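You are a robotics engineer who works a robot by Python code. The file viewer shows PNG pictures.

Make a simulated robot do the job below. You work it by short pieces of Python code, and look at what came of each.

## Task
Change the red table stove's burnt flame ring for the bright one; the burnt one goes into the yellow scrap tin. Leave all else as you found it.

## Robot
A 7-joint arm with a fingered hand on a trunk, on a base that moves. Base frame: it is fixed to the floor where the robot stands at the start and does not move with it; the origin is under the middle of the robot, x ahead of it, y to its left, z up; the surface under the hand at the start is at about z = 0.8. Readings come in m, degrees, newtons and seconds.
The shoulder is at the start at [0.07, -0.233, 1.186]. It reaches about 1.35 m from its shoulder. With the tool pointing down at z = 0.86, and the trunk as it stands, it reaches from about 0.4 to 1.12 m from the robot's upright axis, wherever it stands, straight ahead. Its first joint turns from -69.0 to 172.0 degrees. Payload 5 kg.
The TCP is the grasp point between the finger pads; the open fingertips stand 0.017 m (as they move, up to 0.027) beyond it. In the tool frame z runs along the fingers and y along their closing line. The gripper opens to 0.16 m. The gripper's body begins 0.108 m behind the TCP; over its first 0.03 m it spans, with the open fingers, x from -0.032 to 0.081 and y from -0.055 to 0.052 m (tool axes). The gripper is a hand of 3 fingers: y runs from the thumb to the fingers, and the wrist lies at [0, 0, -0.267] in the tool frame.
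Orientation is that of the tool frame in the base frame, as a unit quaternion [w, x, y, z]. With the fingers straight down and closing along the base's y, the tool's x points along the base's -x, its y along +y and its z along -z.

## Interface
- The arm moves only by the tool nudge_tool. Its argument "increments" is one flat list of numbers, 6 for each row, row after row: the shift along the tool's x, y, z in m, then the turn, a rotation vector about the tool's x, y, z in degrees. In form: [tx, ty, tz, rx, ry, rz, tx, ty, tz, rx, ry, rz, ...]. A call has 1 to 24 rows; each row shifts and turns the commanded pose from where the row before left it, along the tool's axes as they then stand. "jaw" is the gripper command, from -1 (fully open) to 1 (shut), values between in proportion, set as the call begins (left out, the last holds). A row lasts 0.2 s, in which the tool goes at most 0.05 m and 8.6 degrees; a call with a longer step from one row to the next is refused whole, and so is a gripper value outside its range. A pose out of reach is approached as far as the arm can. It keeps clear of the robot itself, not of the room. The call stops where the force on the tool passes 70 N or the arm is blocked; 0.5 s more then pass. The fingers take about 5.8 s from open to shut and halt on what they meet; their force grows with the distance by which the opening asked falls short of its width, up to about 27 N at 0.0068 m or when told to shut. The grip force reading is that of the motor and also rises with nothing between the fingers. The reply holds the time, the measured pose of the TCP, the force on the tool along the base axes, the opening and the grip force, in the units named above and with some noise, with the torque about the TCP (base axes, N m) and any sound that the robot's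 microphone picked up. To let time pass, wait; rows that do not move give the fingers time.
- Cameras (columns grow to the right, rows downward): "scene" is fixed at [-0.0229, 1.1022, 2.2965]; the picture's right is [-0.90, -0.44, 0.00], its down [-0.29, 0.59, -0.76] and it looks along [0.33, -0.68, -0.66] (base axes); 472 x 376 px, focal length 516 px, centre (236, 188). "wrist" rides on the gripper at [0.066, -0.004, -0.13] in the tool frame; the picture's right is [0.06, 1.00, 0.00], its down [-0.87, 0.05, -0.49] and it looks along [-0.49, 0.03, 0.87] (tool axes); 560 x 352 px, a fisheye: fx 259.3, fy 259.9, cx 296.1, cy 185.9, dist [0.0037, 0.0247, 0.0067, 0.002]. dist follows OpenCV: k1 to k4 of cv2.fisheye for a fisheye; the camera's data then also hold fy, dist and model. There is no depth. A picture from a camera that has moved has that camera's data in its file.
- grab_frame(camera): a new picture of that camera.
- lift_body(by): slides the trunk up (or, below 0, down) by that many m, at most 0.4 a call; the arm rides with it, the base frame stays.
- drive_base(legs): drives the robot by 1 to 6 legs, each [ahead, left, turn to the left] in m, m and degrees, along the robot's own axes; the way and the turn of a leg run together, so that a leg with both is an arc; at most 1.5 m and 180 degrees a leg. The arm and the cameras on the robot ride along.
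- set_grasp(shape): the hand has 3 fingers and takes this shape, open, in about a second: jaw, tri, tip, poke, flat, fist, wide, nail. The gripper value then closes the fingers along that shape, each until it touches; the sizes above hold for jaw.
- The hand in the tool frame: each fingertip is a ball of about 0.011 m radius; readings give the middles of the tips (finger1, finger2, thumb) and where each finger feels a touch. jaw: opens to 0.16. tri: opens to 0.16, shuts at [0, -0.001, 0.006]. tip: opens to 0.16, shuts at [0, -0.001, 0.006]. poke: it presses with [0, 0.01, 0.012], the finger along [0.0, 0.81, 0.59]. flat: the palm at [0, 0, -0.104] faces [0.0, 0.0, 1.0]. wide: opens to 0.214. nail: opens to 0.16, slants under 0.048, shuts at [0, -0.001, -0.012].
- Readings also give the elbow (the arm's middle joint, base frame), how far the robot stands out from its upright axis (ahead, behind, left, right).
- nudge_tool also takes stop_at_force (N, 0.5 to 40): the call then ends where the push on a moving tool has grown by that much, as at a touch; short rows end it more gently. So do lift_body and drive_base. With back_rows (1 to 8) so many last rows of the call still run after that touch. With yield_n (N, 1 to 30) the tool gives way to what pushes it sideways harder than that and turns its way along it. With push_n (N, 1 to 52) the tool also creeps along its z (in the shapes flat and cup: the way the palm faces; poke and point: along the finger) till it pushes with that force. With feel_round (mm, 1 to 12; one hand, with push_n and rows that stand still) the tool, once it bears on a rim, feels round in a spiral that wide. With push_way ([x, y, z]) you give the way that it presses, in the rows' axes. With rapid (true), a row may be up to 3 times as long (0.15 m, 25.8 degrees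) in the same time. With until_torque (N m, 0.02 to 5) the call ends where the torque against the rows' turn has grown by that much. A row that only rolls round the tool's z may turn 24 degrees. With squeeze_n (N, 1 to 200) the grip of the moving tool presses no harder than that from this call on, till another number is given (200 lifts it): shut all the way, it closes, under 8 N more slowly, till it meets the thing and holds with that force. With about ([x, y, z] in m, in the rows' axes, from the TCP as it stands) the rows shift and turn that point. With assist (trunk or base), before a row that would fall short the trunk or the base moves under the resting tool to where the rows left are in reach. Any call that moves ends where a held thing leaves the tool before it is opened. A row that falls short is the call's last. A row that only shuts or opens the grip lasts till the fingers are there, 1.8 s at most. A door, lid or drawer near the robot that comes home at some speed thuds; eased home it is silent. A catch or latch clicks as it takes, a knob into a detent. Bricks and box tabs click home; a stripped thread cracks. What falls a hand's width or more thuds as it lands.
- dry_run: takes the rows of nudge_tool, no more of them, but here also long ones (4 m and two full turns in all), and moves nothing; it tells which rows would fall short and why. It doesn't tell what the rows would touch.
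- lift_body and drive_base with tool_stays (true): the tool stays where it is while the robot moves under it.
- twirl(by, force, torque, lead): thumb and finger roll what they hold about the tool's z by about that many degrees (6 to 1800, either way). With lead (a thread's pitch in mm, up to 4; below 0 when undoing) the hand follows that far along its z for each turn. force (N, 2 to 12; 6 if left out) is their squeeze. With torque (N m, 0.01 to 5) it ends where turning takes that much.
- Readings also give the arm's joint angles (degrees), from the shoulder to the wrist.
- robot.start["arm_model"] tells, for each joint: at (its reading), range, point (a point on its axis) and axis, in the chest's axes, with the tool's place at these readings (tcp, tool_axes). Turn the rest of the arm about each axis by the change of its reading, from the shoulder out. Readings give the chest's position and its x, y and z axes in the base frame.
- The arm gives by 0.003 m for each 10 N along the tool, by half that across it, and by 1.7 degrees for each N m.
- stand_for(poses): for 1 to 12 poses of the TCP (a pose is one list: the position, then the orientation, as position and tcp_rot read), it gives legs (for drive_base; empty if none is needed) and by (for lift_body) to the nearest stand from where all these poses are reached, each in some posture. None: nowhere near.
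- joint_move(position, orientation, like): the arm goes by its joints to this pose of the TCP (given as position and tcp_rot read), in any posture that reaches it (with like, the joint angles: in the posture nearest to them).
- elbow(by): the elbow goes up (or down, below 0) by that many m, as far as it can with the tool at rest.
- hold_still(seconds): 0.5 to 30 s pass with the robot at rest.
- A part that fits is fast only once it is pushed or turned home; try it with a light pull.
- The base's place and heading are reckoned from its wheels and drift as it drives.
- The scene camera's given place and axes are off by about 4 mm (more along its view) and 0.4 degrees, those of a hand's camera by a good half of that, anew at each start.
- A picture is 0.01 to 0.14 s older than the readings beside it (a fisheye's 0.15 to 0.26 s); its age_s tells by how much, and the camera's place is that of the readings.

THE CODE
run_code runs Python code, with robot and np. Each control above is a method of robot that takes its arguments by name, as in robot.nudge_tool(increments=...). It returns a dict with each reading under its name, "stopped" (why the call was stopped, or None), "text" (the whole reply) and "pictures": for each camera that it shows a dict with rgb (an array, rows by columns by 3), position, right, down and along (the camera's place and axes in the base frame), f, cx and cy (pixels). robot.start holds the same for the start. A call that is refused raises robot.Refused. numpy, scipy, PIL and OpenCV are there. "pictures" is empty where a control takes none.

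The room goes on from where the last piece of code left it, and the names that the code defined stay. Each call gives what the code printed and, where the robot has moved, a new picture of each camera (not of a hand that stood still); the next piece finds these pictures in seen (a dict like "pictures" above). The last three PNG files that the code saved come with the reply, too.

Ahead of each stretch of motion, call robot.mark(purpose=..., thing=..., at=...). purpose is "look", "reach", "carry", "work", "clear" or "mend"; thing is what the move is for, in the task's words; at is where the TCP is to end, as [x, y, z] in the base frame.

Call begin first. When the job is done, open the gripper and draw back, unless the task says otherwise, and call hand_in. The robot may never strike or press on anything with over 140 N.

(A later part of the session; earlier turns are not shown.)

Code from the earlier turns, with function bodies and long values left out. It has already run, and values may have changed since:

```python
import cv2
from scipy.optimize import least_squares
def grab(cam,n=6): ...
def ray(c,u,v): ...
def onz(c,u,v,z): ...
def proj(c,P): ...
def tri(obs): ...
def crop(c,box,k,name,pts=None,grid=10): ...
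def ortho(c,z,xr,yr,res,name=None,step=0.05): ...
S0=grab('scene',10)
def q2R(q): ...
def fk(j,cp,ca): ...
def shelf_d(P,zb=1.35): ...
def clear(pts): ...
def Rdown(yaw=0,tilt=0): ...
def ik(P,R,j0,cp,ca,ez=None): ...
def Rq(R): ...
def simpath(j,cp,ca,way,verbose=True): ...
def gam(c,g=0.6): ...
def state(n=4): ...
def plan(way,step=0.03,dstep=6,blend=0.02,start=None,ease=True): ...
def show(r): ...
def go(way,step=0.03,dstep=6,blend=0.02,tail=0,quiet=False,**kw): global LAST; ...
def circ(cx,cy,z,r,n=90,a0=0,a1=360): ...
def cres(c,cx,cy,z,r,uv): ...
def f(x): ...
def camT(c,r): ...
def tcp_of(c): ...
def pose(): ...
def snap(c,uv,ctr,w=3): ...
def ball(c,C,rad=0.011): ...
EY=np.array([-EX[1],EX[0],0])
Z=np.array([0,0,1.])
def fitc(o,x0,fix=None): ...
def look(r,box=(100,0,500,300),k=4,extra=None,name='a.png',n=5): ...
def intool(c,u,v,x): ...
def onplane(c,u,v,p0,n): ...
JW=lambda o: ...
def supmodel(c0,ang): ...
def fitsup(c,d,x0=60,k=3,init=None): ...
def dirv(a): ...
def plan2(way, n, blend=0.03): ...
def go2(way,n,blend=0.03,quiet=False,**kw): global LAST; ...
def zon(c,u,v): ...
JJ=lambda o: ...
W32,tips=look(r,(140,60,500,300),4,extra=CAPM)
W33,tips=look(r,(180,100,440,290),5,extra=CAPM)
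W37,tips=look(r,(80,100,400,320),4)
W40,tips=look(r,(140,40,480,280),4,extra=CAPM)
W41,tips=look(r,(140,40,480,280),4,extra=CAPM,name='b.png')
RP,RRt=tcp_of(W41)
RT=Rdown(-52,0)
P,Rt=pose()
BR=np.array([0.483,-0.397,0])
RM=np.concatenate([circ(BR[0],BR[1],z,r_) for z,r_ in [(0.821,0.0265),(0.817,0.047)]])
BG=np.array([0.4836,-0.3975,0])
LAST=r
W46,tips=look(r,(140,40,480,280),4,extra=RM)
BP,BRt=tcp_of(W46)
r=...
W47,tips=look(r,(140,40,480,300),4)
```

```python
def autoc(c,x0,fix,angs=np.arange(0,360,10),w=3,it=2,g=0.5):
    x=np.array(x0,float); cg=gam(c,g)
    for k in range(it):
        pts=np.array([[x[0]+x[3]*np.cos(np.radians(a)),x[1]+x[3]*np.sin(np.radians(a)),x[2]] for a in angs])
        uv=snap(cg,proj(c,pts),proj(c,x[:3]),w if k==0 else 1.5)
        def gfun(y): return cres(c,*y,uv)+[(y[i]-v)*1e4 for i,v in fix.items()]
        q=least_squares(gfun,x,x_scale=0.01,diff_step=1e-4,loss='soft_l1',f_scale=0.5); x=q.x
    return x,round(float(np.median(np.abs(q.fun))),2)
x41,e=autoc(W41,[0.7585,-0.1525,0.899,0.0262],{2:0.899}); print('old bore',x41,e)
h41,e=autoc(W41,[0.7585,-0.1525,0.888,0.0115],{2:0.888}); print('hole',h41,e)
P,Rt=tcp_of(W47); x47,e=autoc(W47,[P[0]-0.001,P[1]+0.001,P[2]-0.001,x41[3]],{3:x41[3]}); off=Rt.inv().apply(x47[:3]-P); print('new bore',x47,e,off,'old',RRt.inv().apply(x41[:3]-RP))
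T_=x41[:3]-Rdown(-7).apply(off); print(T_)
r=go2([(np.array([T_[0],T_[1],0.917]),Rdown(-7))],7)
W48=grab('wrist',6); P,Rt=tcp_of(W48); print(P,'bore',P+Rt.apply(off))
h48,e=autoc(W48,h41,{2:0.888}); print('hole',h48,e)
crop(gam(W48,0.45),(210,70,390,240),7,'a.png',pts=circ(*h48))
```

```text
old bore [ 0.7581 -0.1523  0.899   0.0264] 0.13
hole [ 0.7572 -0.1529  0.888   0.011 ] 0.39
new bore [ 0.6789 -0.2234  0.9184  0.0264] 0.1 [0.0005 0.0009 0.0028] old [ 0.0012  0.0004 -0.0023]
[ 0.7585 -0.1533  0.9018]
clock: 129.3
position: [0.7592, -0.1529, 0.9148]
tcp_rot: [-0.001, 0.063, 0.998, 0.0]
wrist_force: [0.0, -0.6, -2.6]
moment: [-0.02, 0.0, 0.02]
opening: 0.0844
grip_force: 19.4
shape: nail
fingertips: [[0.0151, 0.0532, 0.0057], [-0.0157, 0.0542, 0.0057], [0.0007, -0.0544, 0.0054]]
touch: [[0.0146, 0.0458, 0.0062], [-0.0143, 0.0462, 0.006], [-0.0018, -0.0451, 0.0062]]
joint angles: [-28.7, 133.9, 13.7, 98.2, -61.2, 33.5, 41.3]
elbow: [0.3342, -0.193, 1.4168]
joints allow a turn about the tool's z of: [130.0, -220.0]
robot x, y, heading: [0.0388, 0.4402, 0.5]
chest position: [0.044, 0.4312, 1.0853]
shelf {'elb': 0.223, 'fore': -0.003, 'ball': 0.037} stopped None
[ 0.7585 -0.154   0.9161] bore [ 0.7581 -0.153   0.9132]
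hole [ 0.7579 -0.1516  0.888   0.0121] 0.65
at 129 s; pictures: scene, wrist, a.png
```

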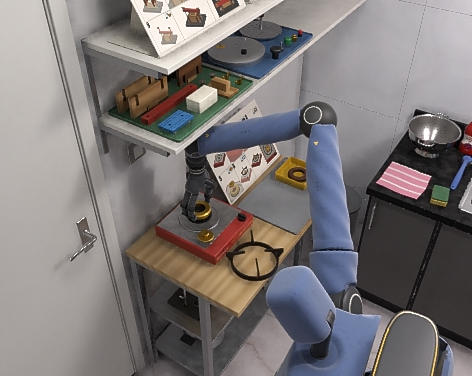

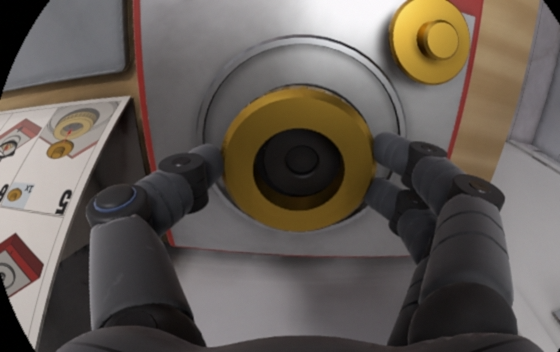

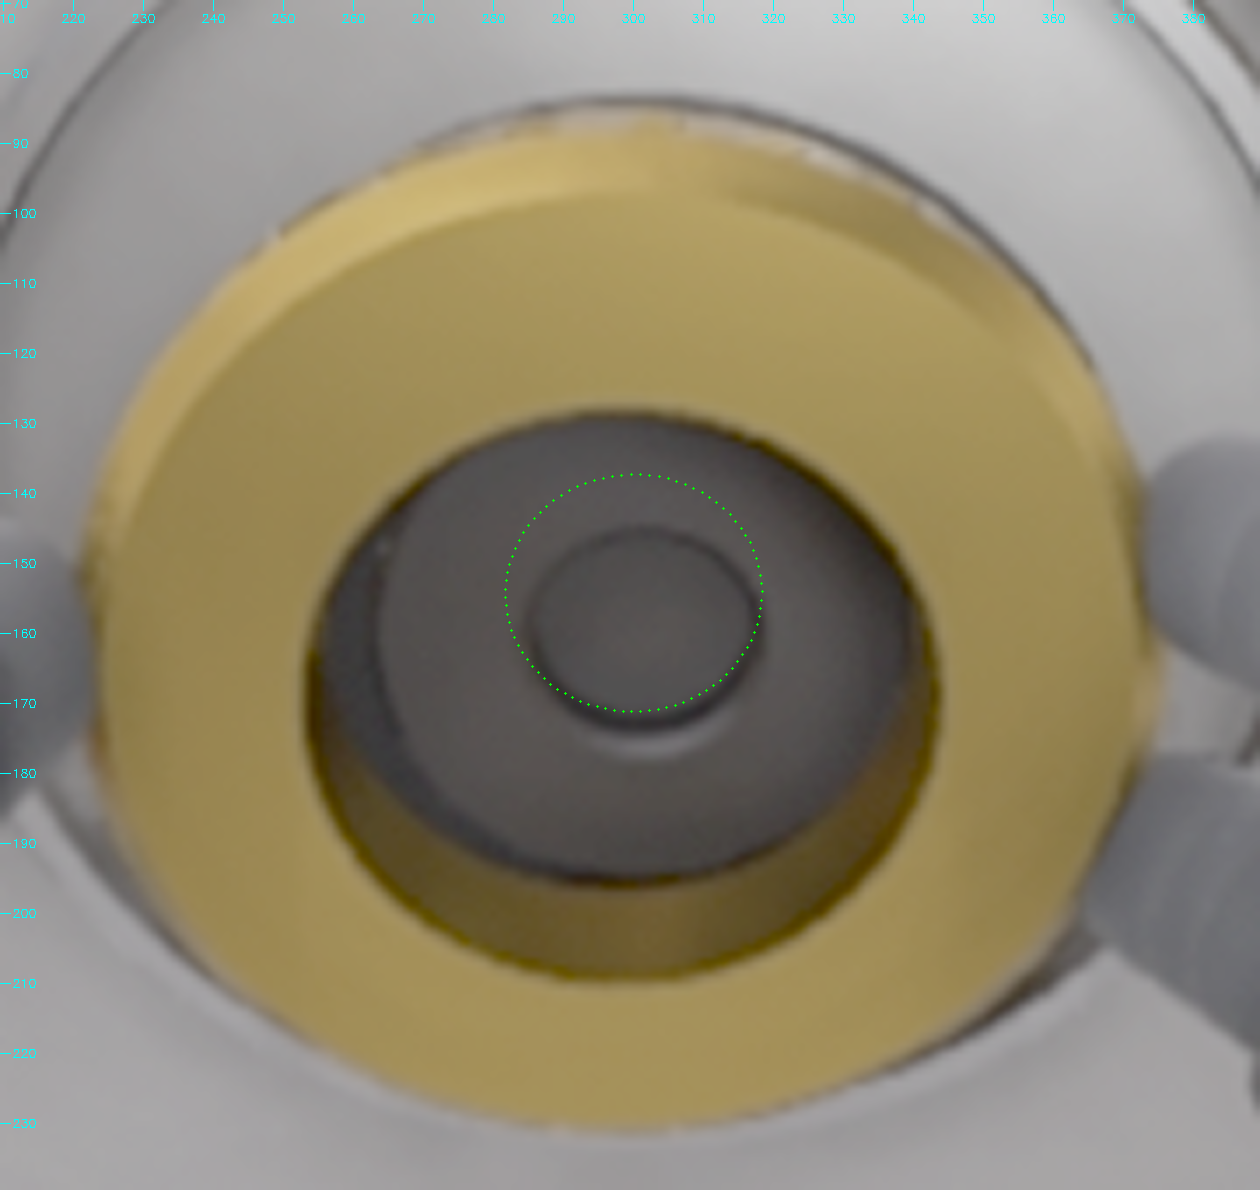

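```python
print(tri([(W48,301.8,159.3),(W47,386,240),(W37,194,257),(W41,296.3,165),(W40,295.2,151)]))
for z in [0.886,0.888,0.89]:
    a=onz(W48,301.8,159.3,z); hh,e=autoc(W48,[*a,0.011],{2:z},w=1.5)
    b=onz(W41,296.3,165,z); hb,e2=autoc(W41,[*b,0.011],{2:z},w=1.5)
    c_=onz(W40,295.2,151,z); hc,e3=autoc(W40,[*c_,0.011],{2:z},w=1.5)
    b48,_=autoc(W48,[*(P+Rt.apply(off)),0.0264],{3:0.0264}); b40,_=autoc(W40,x41,{2:0.899})
    print(z,'now hole-bore',(hh-b48)[:3],hh[3],e,'old',(hb-x41)[:2],hb[3],(hc-b40)[:2],hc[3])
crop(gam(W41,0.45),(210,70,390,240),7,'a.png')
```

```text
(array([ 0.7595, -0.1519,  0.8866]), [array([-2.1, -3.1]), array([-1. , -3.3]), array([-0.2,  3.5]), array([1.8, 2.7]), array([1.7, 0.4])])
0.886 now hole-bore [ 0.0037  0.002  -0.0259] 0.011194769898685317 0.25 old [-0.0001 -0.0006] 0.011125470940717256 [-0.0002 -0.0005] 0.011237300144102676
0.888 now hole-bore [ 0.0028  0.0021 -0.0239] 0.0110564149046986 0.25 old [-0.001  -0.0005] 0.010969585909919997 [-0.001  -0.0004] 0.011106543288869524
0.89 now hole-bore [ 0.002   0.0021 -0.0219] 0.01091691051851204 0.25 old [-0.0019 -0.0005] 0.010810005442312892 [-0.0018 -0.0004] 0.010973985253826467
at 129 s; pictures: a.png
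```

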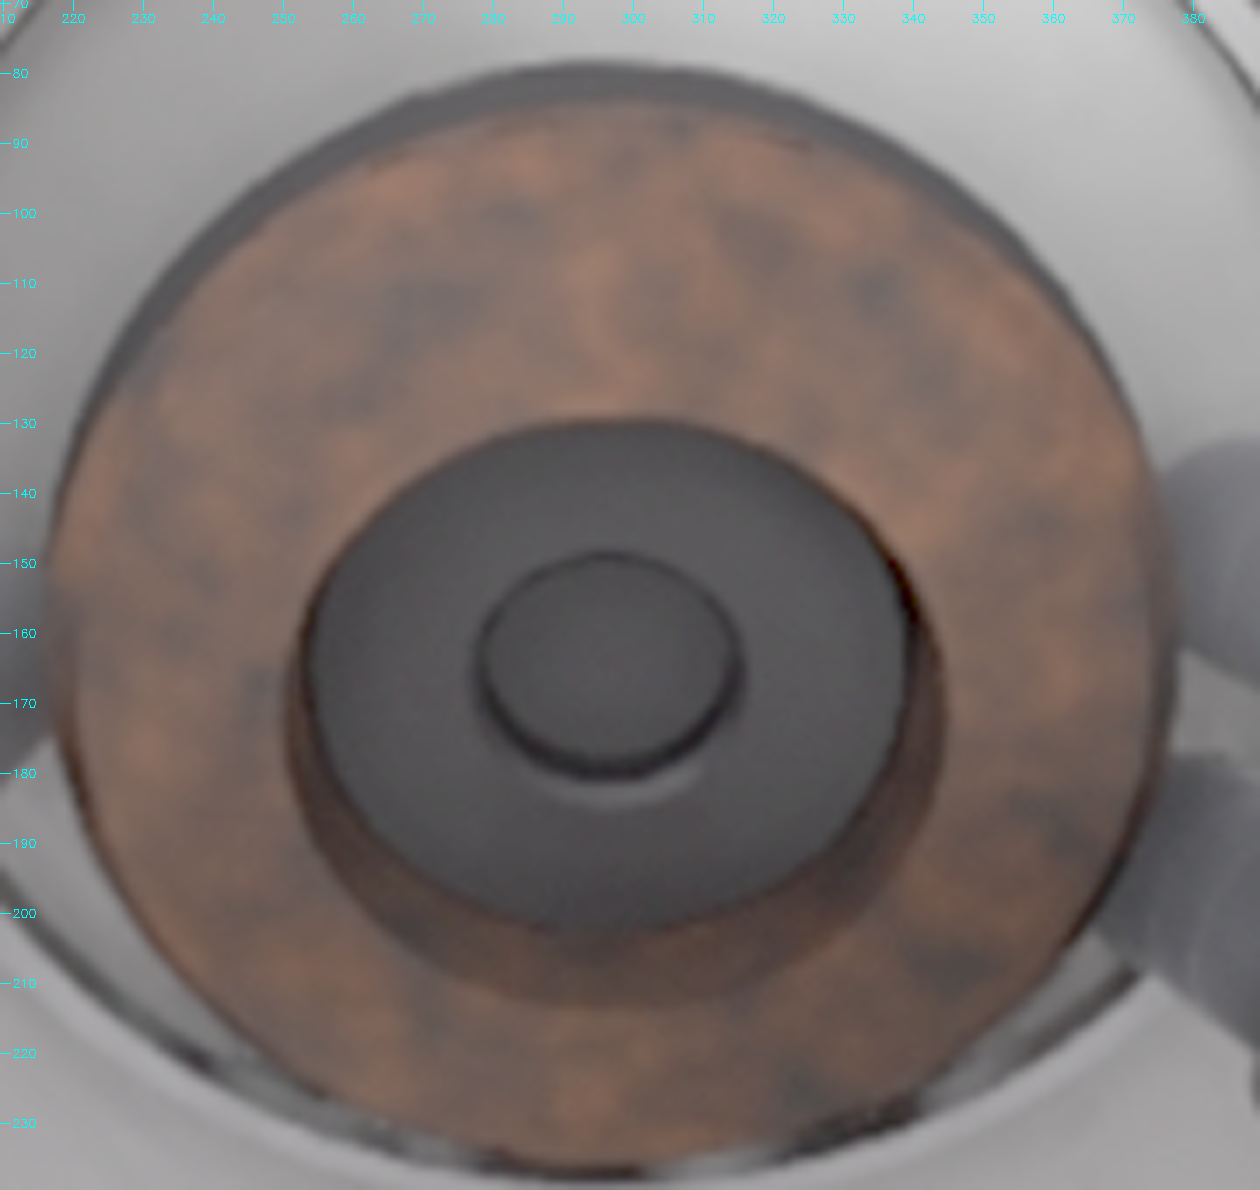

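```python
def rel(d,n=1,R=None,tail=0,**kw):
    global LAST
    R=R if R is not None else q2R(LAST['tcp_rot'])
    r=robot.nudge_tool(increments=[float(x) for x in np.r_[R.inv().apply(np.array(d)/n),0,0,0]]*n+[0]*(6*tail),**kw); LAST=r; return r
r=rel([0.0033,0.0021,-0.003],2)
def ringoff():
    W=grab('wrist',6); P,Rt=tcp_of(W)
    b,_=autoc(W,[*(P+Rt.apply(off)),0.0264],{3:0.0264})
    best=None
    for dx in [-0.002,0,0.002]:
        for dy in [-0.0015,0,0.0015]:
            hh,e=autoc(W,[b[0]+dx,b[1]+dy,0.887,0.0111],{2:0.887,3:0.0111},w=2)
            if best is None or e<best[1]: best=(hh,e)
    print('tcp',P,'bore',b,'hole-bore',(best[0]-b)[:3],best[1]); crop(gam(W,0.45),(210,70,390,240),7,'a.png',pts=circ(*best[0],30)); return W,(best[0]-b)[:2]
W49,d=ringoff()
Sn=grab('scene',6)
def shift(a,b,box):
    x0,y0,x1,y1=box; g=lambda c:cv2.cvtColor(c['rgb'][y0:y1,x0:x1],cv2.COLOR_RGB2GRAY).astype(np.float32)
    M=np.eye(2,3,dtype=np.float32); cc,M=cv2.findTransformECC(g(a),g(b),M,cv2.MOTION_TRANSLATION); return M[:,2].round(2),round(cc,3)
print('stove',shift(S0,Sn,(150,218,180,250)),'tin',shift(S0,Sn,(270,150,296,168)))
```

```text
tcp [ 0.762  -0.15    0.9137] bore [ 0.7623 -0.149   0.9097  0.0264] hole-bore [-0.0036 -0.0022 -0.0227] 0.23
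stove (array([0.27, 0.11], dtype=float32), 0.803) tin (array([-0.05,  0.05], dtype=float32), 0.908)
at 130 s; pictures: scene, wrist, a.png
```

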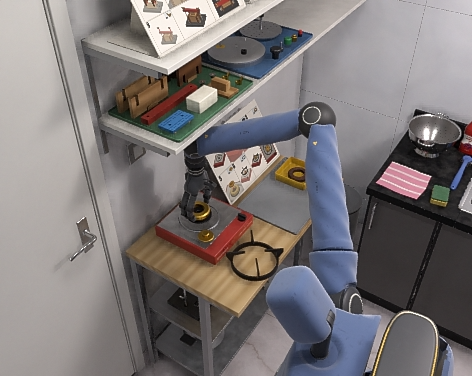

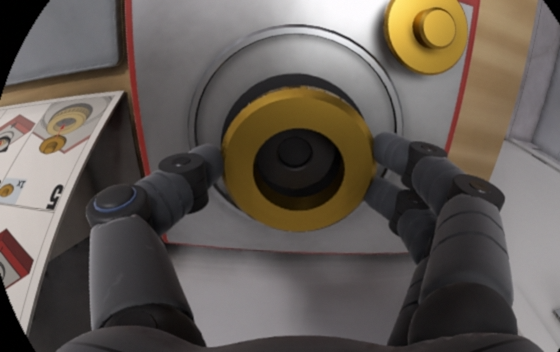

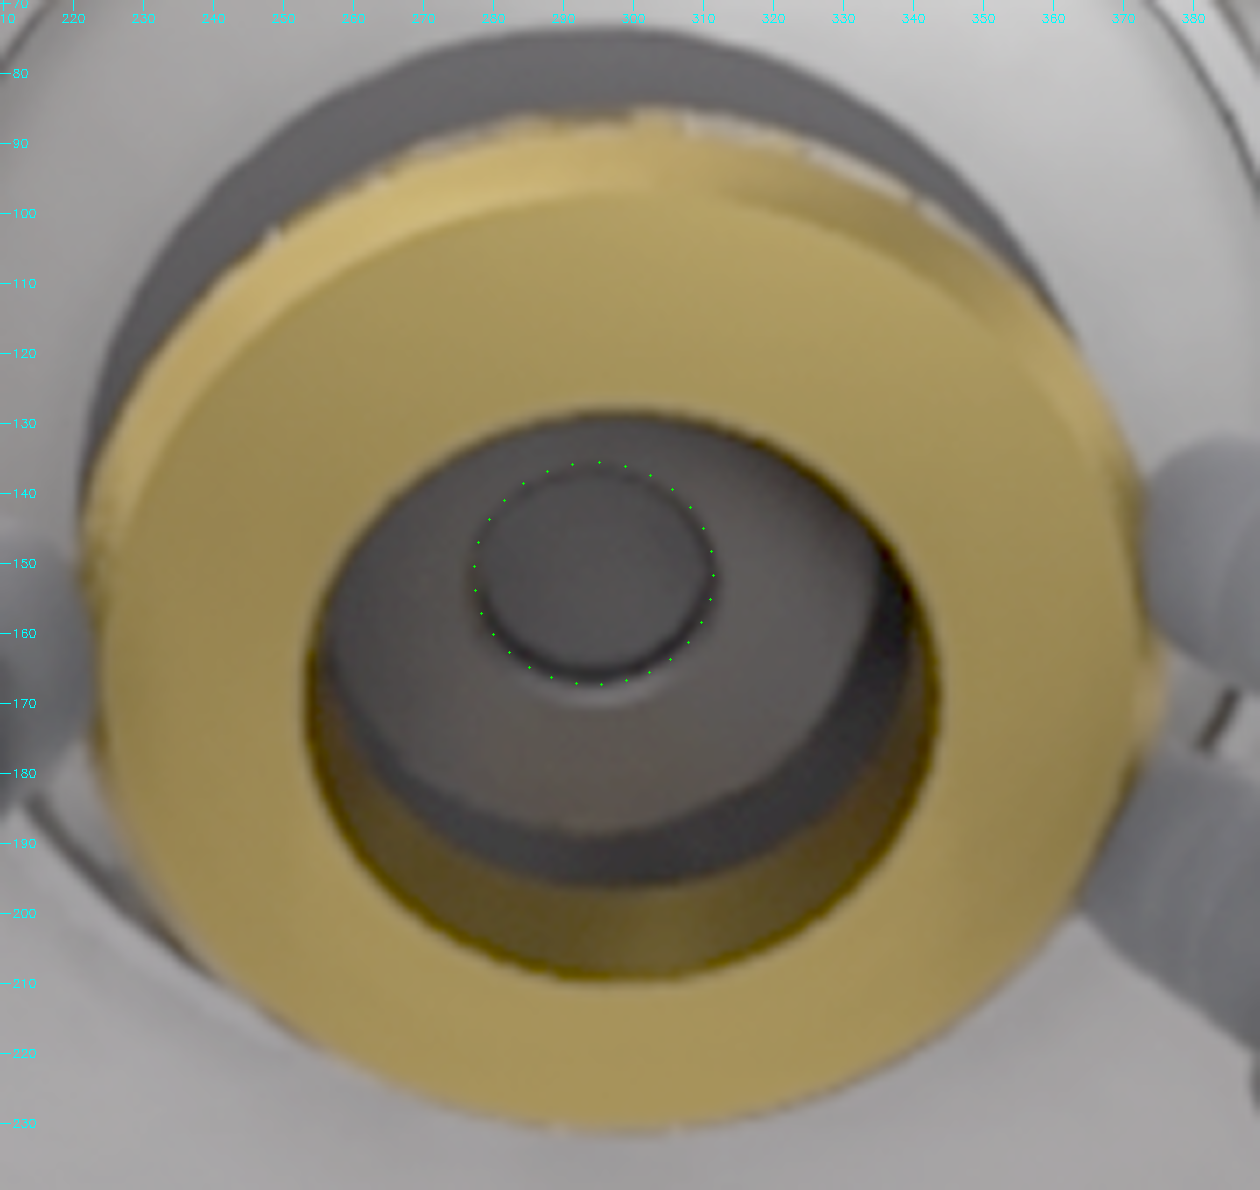

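```python
r=rel([-0.0037,-0.0026,0],1,tail=2)
W50,d=ringoff()
```

```text
tcp [ 0.758  -0.1534  0.9146] bore [ 0.7583 -0.1524  0.9105  0.0264] hole-bore [ 0.0004 -0.0006 -0.0235] 0.22
at 131 s; pictures: scene, wrist, a.png
```

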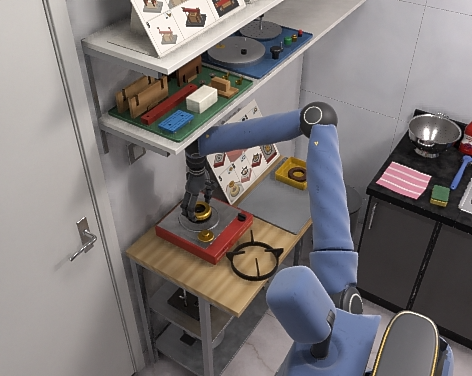

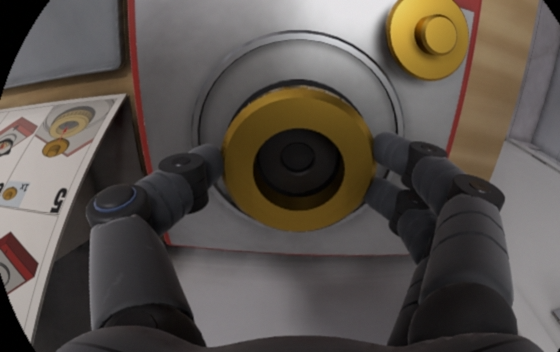

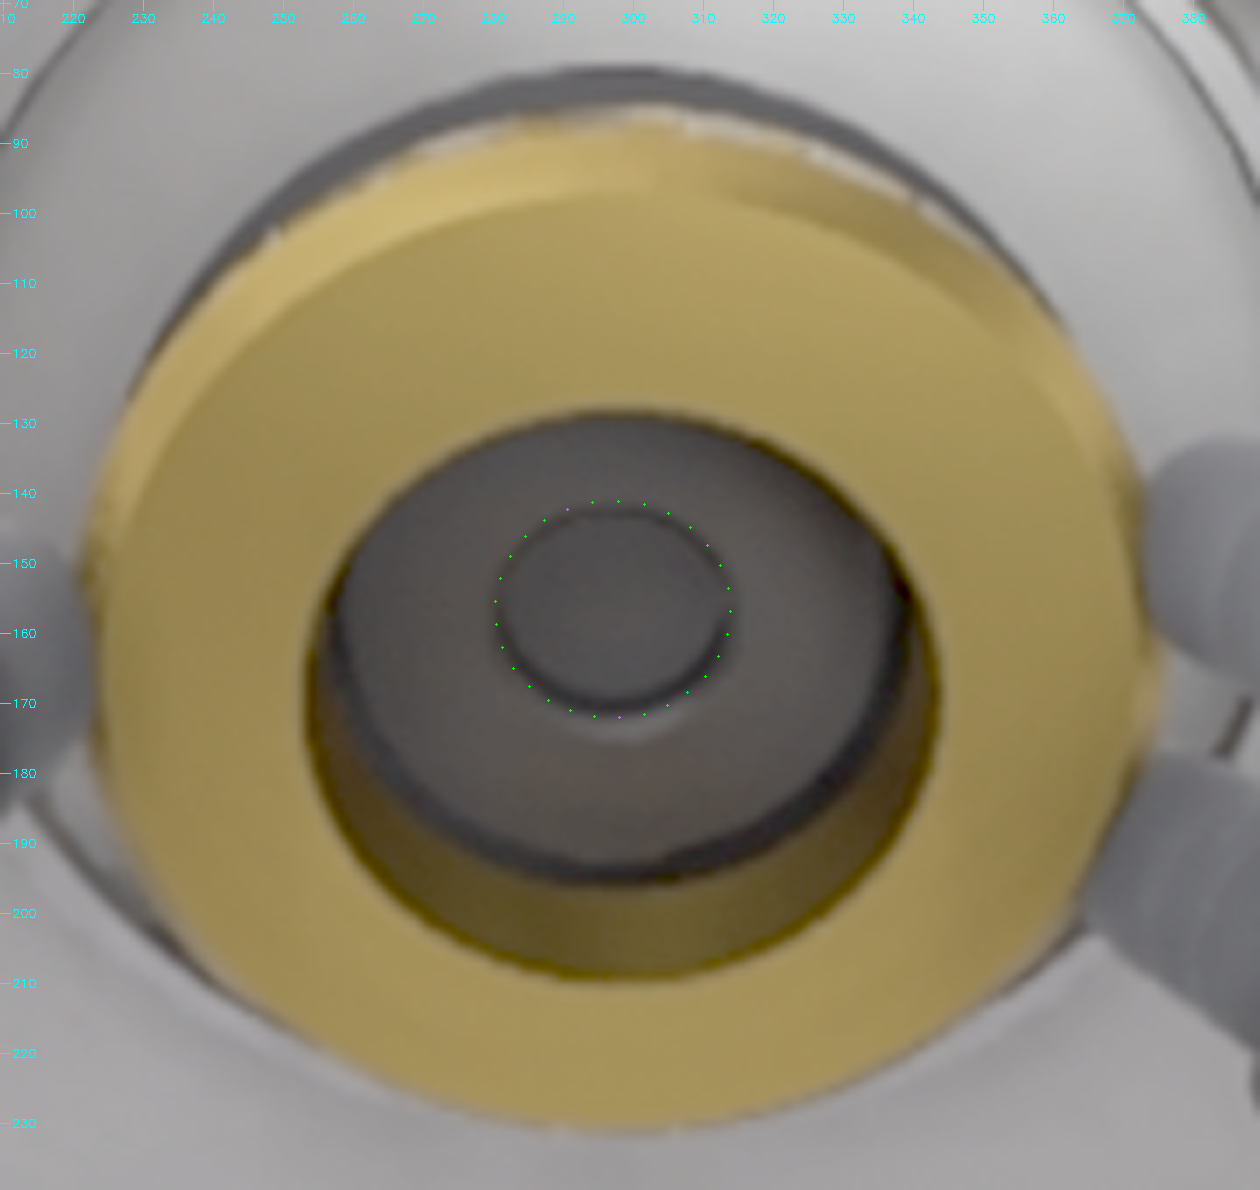

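```python
r=rel([0,-0.0003,-0.018],9,stop_at_force=8); show(r)
W51,d=ringoff()
```

```text
clock: 133.4
position: [0.7575, -0.1536, 0.9021]
tcp_rot: [0.0, 0.063, 0.998, 0.001]
wrist_force: [0.6, 0.5, 1.5]
moment: [0.06, -0.01, 0.0]
opening: 0.0844
grip_force: 20.4
shape: nail
fingertips: [[0.0151, 0.0532, 0.0057], [-0.0157, 0.0542, 0.0057], [0.0007, -0.0544, 0.0054]]
touch: [[0.0142, 0.0459, 0.006], [-0.0141, 0.0455, 0.0055], [-0.002, -0.0447, 0.005]]
joint angles: [-29.5, 133.3, 13.7, 98.5, -60.4, 32.4, 41.8]
elbow: [0.3384, -0.1962, 1.4095]
joints allow a turn about the tool's z of: [130.0, -220.0]
robot x, y, heading: [0.0389, 0.4402, 0.5]
chest position: [0.0435, 0.4314, 1.0852]
stopped in row 9: the force on the tool changed by as much as was asked; the commanded pose now lies on the row's line, as far along as the tool got
shelf {'elb': 0.22, 'fore': 0.006, 'ball': 0.049} stopped stopped in row 9: the force on the tool changed by as much as was asked; the commanded pose now lies on the row's line, as far along as the tool got
tcp [ 0.7574 -0.154   0.9018] bore [ 0.7577 -0.1529  0.8983  0.0264] hole-bore [ 0.0001 -0.0003 -0.0113] 0.2
at 133 s; pictures: scene, wrist, a.png
```

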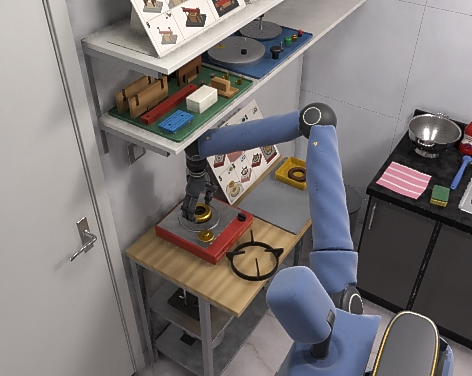

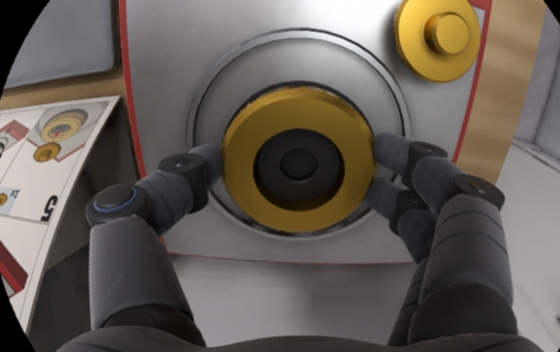

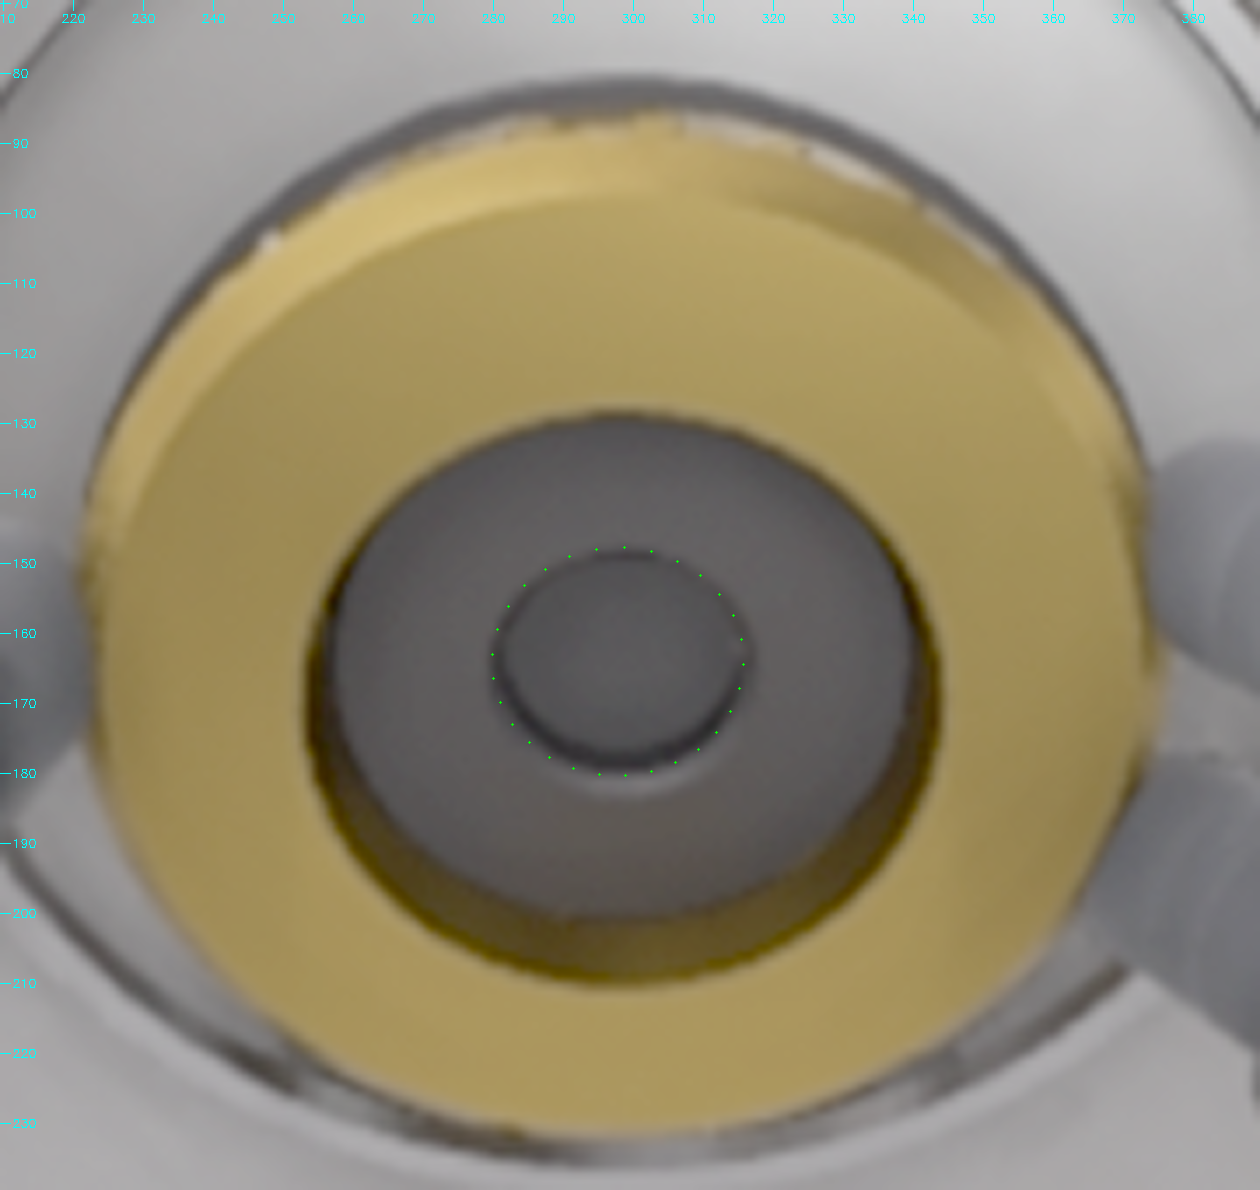

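```python
robot.mark(purpose="clear",thing="bright flame ring",at=[0.7575,-0.1536,0.923])
r=robot.nudge_tool(increments=[0]*6,jaw=JJ(0.104)); LAST=r; print(r['stopped'],r['opening'],r.get('touch'))
P,Rt=pose()
r=go([(np.array([P[0],P[1],0.9225]),Rdown(-7,2))],step=0.01,quiet=True); print(r['position'])
robot.mark(purpose="reach",thing="burner cap",at=[0.680,-0.0624,0.8805])
r=go2([(np.array([0.69,-0.074,0.924]),Rdown(-7,2)),(np.array([0.680,-0.0624,0.915]),Rdown(-7,0))],12,blend=0.01,jaw=JJ(0.033),quiet=True)
r=rel([0,0,-0.012],2,tail=2); show(r)
W52,tips=look(r,(180,80,440,290),5)
x52,e=autoc(W52,[*onz(W52,297,161,0.8915),0.0129],{3:0.0129}); print(x52,e)
x33,e=autoc(W33,[0.7588,-0.1517,0.9135,0.0129],{3:0.0129}); print(x33,e,tcp_of(W33)[0])
x32,e=autoc(W32,[0.7588,-0.1517,0.9135,0.0129],{3:0.0129}); print(x32,e,tcp_of(W32)[0])
```

```text
None 0.102 None
[0.7569, -0.1534, 0.9226]
clock: 139.5
position: [0.6805, -0.0598, 0.9032]
tcp_rot: [0.0, 0.063, 0.998, 0.0]
wrist_force: [0.4, -0.1, -0.2]
mean force: [0.0, 0.21, -0.2]
moment: [0.04, 0.0, -0.03]
opening: 0.0335
grip_force: 0.0
shape: nail
fingertips: [[0.0147, 0.0266, -0.0116], [-0.0152, 0.0268, -0.0114], [0.0003, -0.0294, -0.0123]]
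joint angles: [-23.2, 131.1, 16.4, 115.0, -61.6, 27.6, 54.3]
elbow: [0.2974, -0.207, 1.42]
joints allow a turn about the tool's z of: [120.0, -230.0]
robot x, y, heading: [0.0389, 0.4402, 0.5]
chest position: [0.0428, 0.4324, 1.0857]
shelf {'elb': 0.262, 'fore': 0.035, 'ball': 0.044} stopped None
tcp [ 0.6784 -0.0604  0.9024] [-0.08 -0.02 -7.11]
[[ 0.6671 -0.0322  0.914 ]
 [ 0.6968 -0.0357  0.9138]
 [ 0.6744 -0.0896  0.9147]]
[ 0.6772 -0.0605  0.8889  0.0129] 0.38
[ 0.7587 -0.1519  0.9124  0.0129] 0.39 [ 0.7596 -0.1537  0.9036]
[ 0.7567 -0.1521  0.917   0.0129] 0.22 [ 0.7584 -0.1518  0.9342]
at 140 s; pictures: scene, wrist, a.png
```

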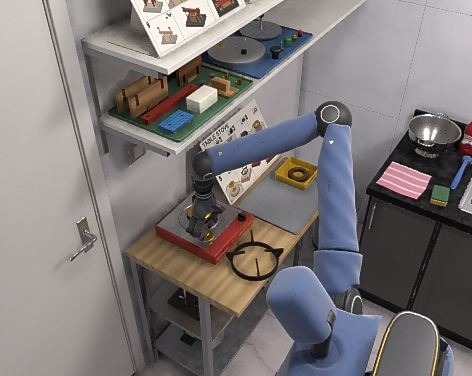

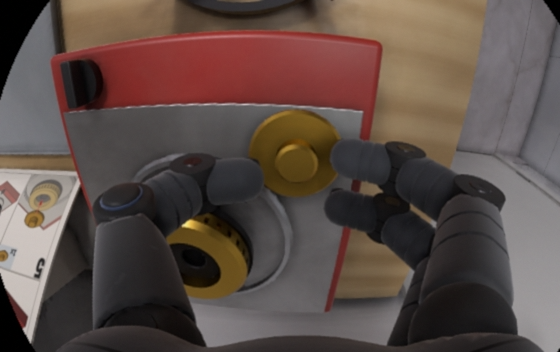

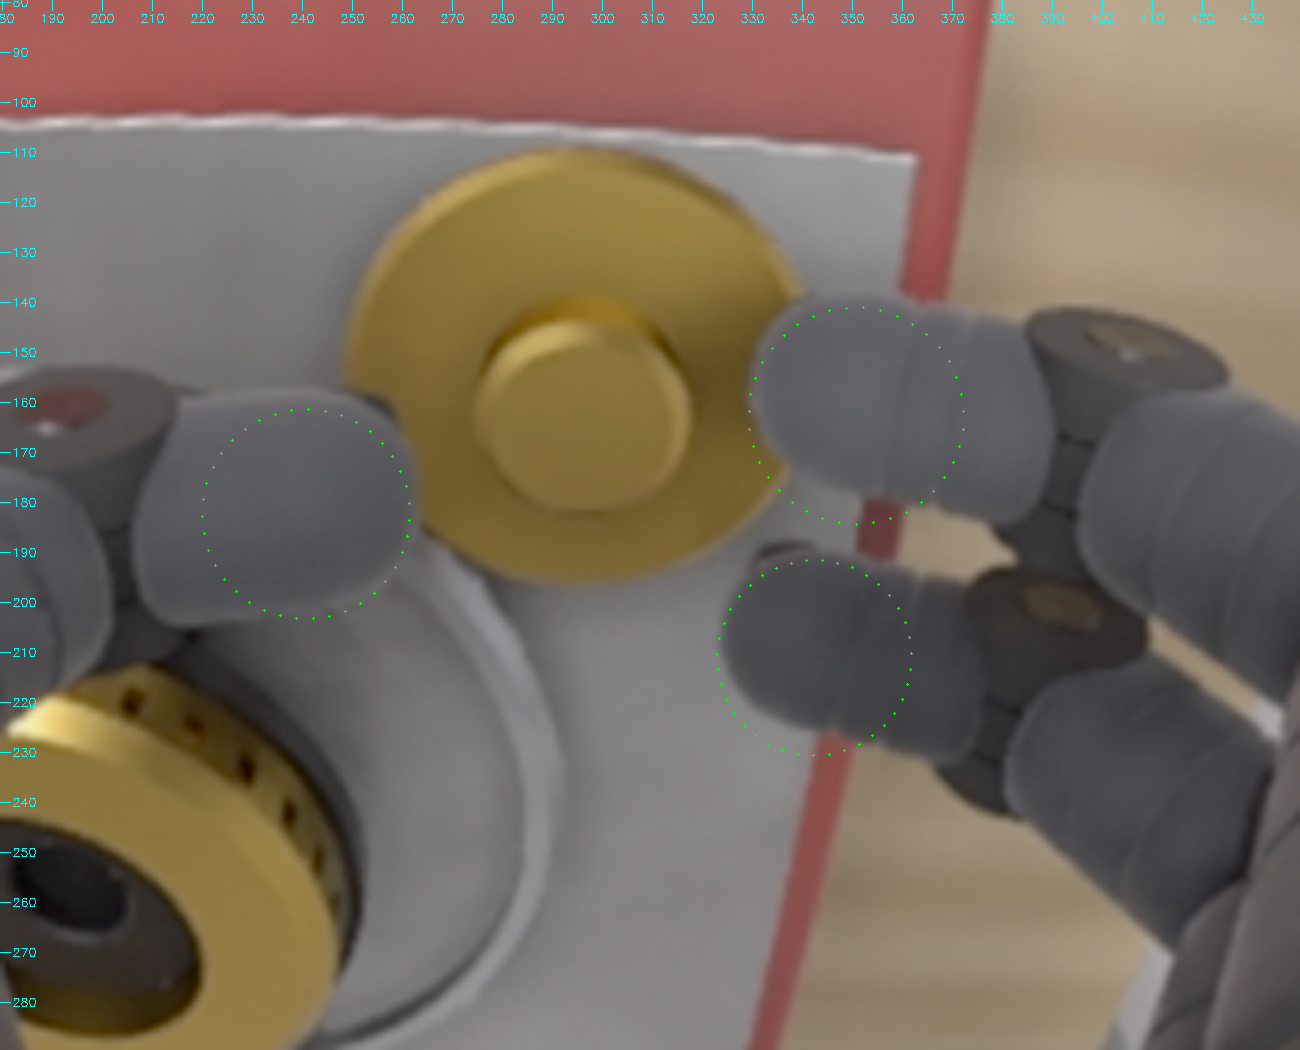

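```python
r=rel([-0.0005,-0.0013,-0.019],3)
r=robot.nudge_tool(increments=[0]*30,push_n=3); LAST=r; print(r['position'],r['wrist_force'],r.get('touch'))
W53,tips=look(r,(180,100,440,290),5,name='b.png')
if r.get('touch') and all(t is not None for t in r['touch']):
    r=robot.nudge_tool(increments=[0]*30,push_n=3,jaw=1,squeeze_n=10); LAST=r; show(r)
    W54,tips=look(r,(180,100,440,290),5)
```

```text
[0.6779, -0.0625, 0.8807] [-1.3, -0.7, 3.5] [[0.0162, 0.0201, -0.001], [-0.0127, 0.0204, -0.0013], [-0.0002, -0.0274, -0.0006]]
tcp [ 0.6793 -0.0621  0.8797] [-0.1  -0.07 -7.11]
[[ 0.668  -0.0338  0.8912]
 [ 0.6977 -0.0373  0.891 ]
 [ 0.6766 -0.0892  0.8923]]
clock: 144.1
position: [0.6776, -0.0628, 0.8803]
tcp_rot: [-0.003, 0.063, 0.998, -0.001]
wrist_force: [0.5, -1.3, 5.0]
mean force: [0.3, 0.87, 2.88]
moment: [0.03, -0.03, -0.02]
opening: 0.0157
grip_force: 9.5
shape: nail
fingertips: [[0.0155, 0.0148, -0.0119], [-0.0145, 0.0193, -0.0117], [0.0002, -0.022, -0.0137]]
touch: [[0.0093, 0.0084, -0.0061], [-0.0102, 0.013, -0.0044], [-0.001, -0.0128, -0.0106]]
joint angles: [-25.1, 130.6, 16.1, 115.2, -60.5, 26.0, 54.6]
elbow: [0.3049, -0.2105, 1.4103]
joints allow a turn about the tool's z of: [120.0, -230.0]
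robot x, y, heading: [0.0389, 0.4402, 0.5]
chest position: [0.0426, 0.4325, 1.0858]
shelf {'elb': 0.252, 'fore': 0.05, 'ball': 0.066} stopped None
tcp [ 0.6785 -0.0617  0.8807] [-0.16  0.3  -7.22]
[[ 0.6651 -0.045   0.8927]
 [ 0.6954 -0.0443  0.8923]
 [ 0.6756 -0.0835  0.8945]]
at 144 s; pictures: scene, wrist, b.png, a.png
```

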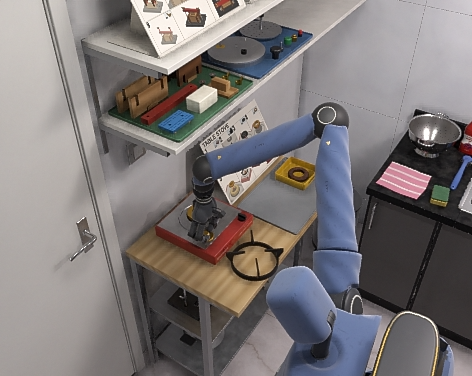

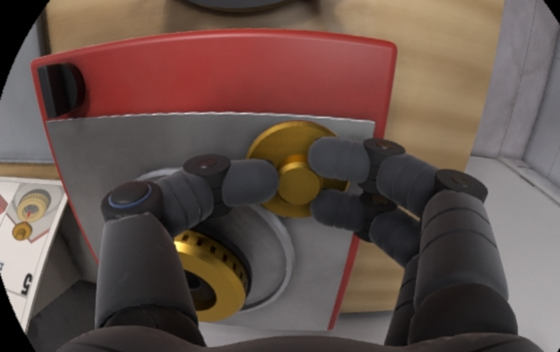

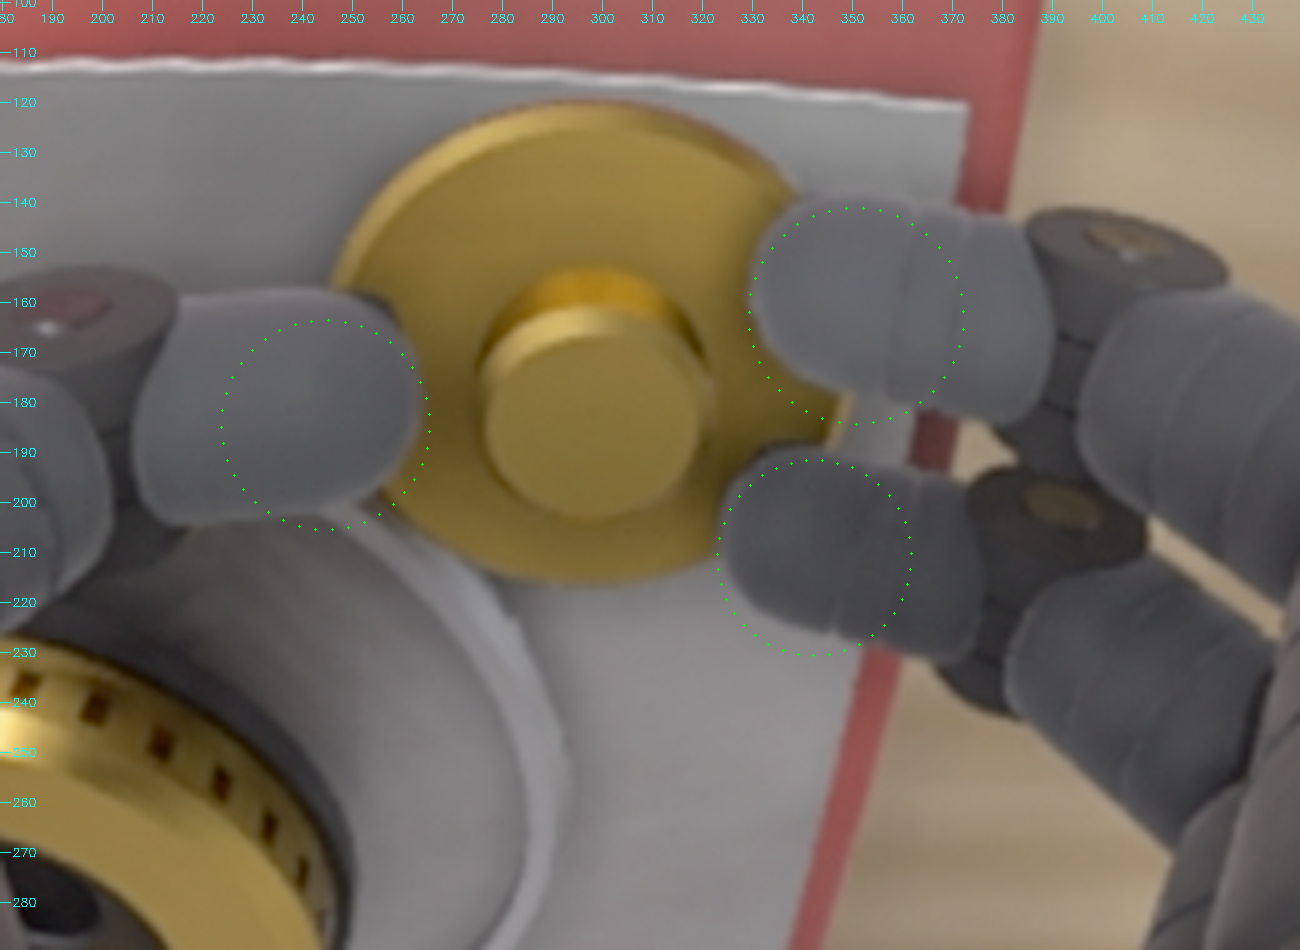

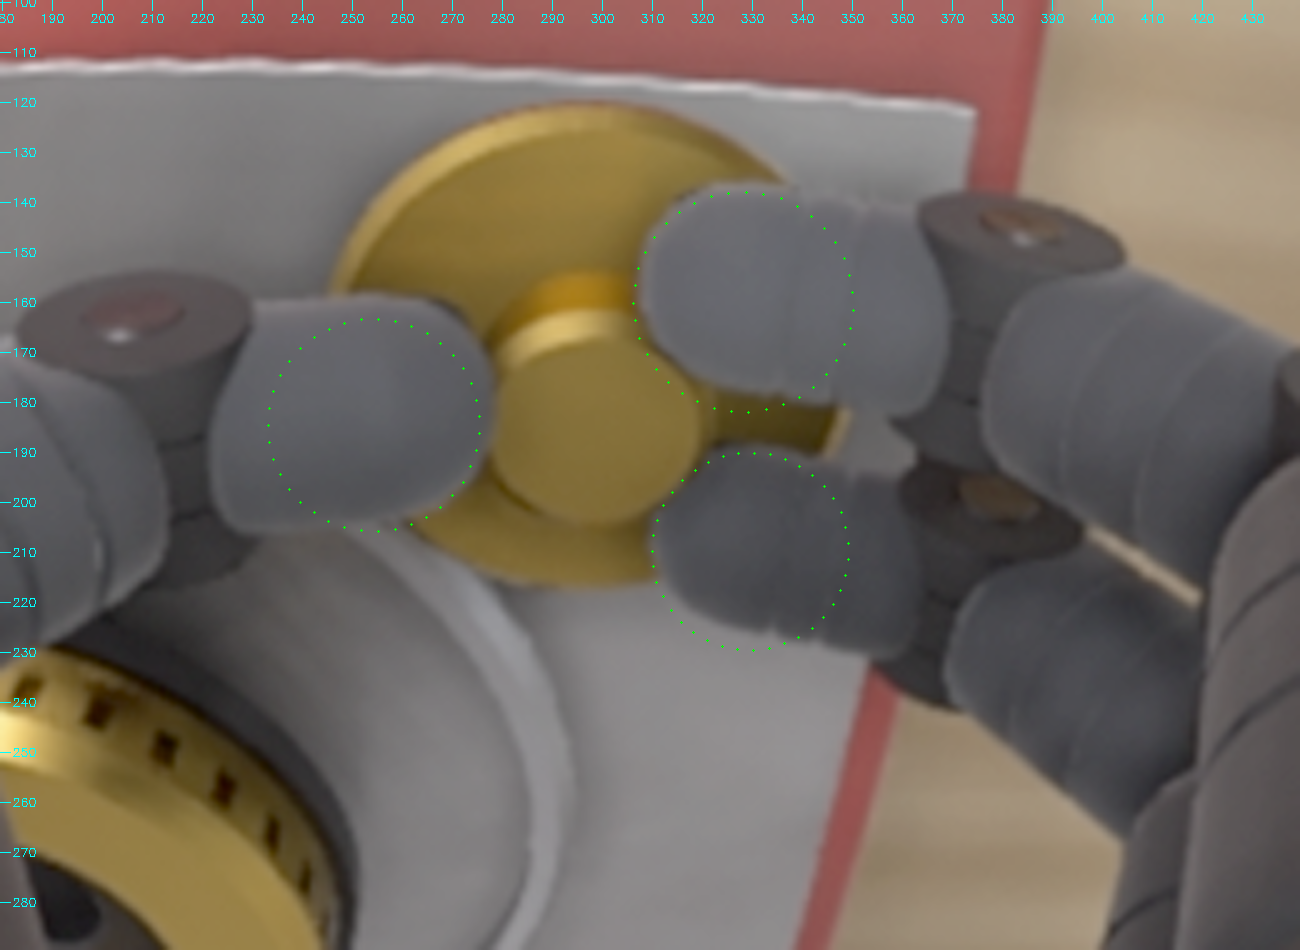

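```python
robot.mark(purpose="carry",thing="burner cap",at=[0.758,-0.1535,0.9035])
P,Rt=pose(); CT_=np.array([0.7582,-0.1537,0])
simpath(r['joint angles'],r['chest position'],r['chest axes'],[('a',[P[0],P[1],0.928],-7,3),('b',CT_+Z*0.928,-7,5),('c',CT_+Z*0.912,-7,0)])
r=rel([0,0,0.012],3,tail=1); print(r['stopped'],r['wrist_force'],r.get('touch'))
if not r['stopped'] and all(t is not None for t in r['touch']):
    r=go2([(np.array([P[0],P[1],0.929]),Rdown(-7,3)),(CT_+Z*0.929,Rdown(-7,5)),(CT_+Z*0.914,Rdown(-7,0))],12,blend=0.008,quiet=True)
    r=rel([0,0,-0.002],1,tail=2); show(r)
    W55,tips=look(r,(200,60,420,260),6)
```

```text
a [-20. 130.  16. 116. -62.  27.  53.] 0.0 [ 0.27 -0.22  1.42] [ 0.63 -0.03  1.28] 0.025
   b [-25. 131.  13. 101. -60.  29.  42.] 0.0 [ 0.31 -0.21  1.41] [ 0.7  -0.11  1.27] 0.001
   c [-30. 134.  13.  97. -61.  33.  41.] 0.0 [ 0.34 -0.19  1.41] [ 0.73 -0.11  1.26] 0.002
None [0.0, 0.5, -0.8] [[0.009, 0.0087, -0.0053], [-0.0089, 0.0126, -0.0059], [-0.0011, -0.0121, -0.0101]]
clock: 148.5
position: [0.7598, -0.1544, 0.9128]
tcp_rot: [0.003, 0.06, 0.998, 0.0]
wrist_force: [0.2, -0.1, -1.0]
mean force: [0.08, -0.38, -1.62]
moment: [-0.06, 0.02, 0.05]
opening: 0.0152
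grip_force: 10.0
shape: nail
fingertips: [[0.0155, 0.0148, -0.0119], [-0.0147, 0.0195, -0.0117], [0.0, -0.0216, -0.0142]]
touch: [[0.0085, 0.0076, -0.0055], [-0.0087, 0.0119, -0.0049], [-0.0017, -0.0119, -0.01]]
joint angles: [-28.7, 133.6, 13.4, 98.4, -60.6, 33.0, 41.4]
elbow: [0.3374, -0.193, 1.4176]
joints allow a turn about the tool's z of: [130.0, -220.0]
robot x, y, heading: [0.0389, 0.4402, 0.5]
chest position: [0.0434, 0.432, 1.0857]
shelf {'elb': 0.224, 'fore': 0.001, 'ball': 0.04} stopped None
tcp [ 0.7584 -0.1539  0.9127] [ 0.06 -0.42 -6.87]
[[ 0.7447 -0.1374  0.9245]
 [ 0.7752 -0.1363  0.9245]
 [ 0.7557 -0.1754  0.9268]]
at 148 s; pictures: scene, wrist, a.png
```

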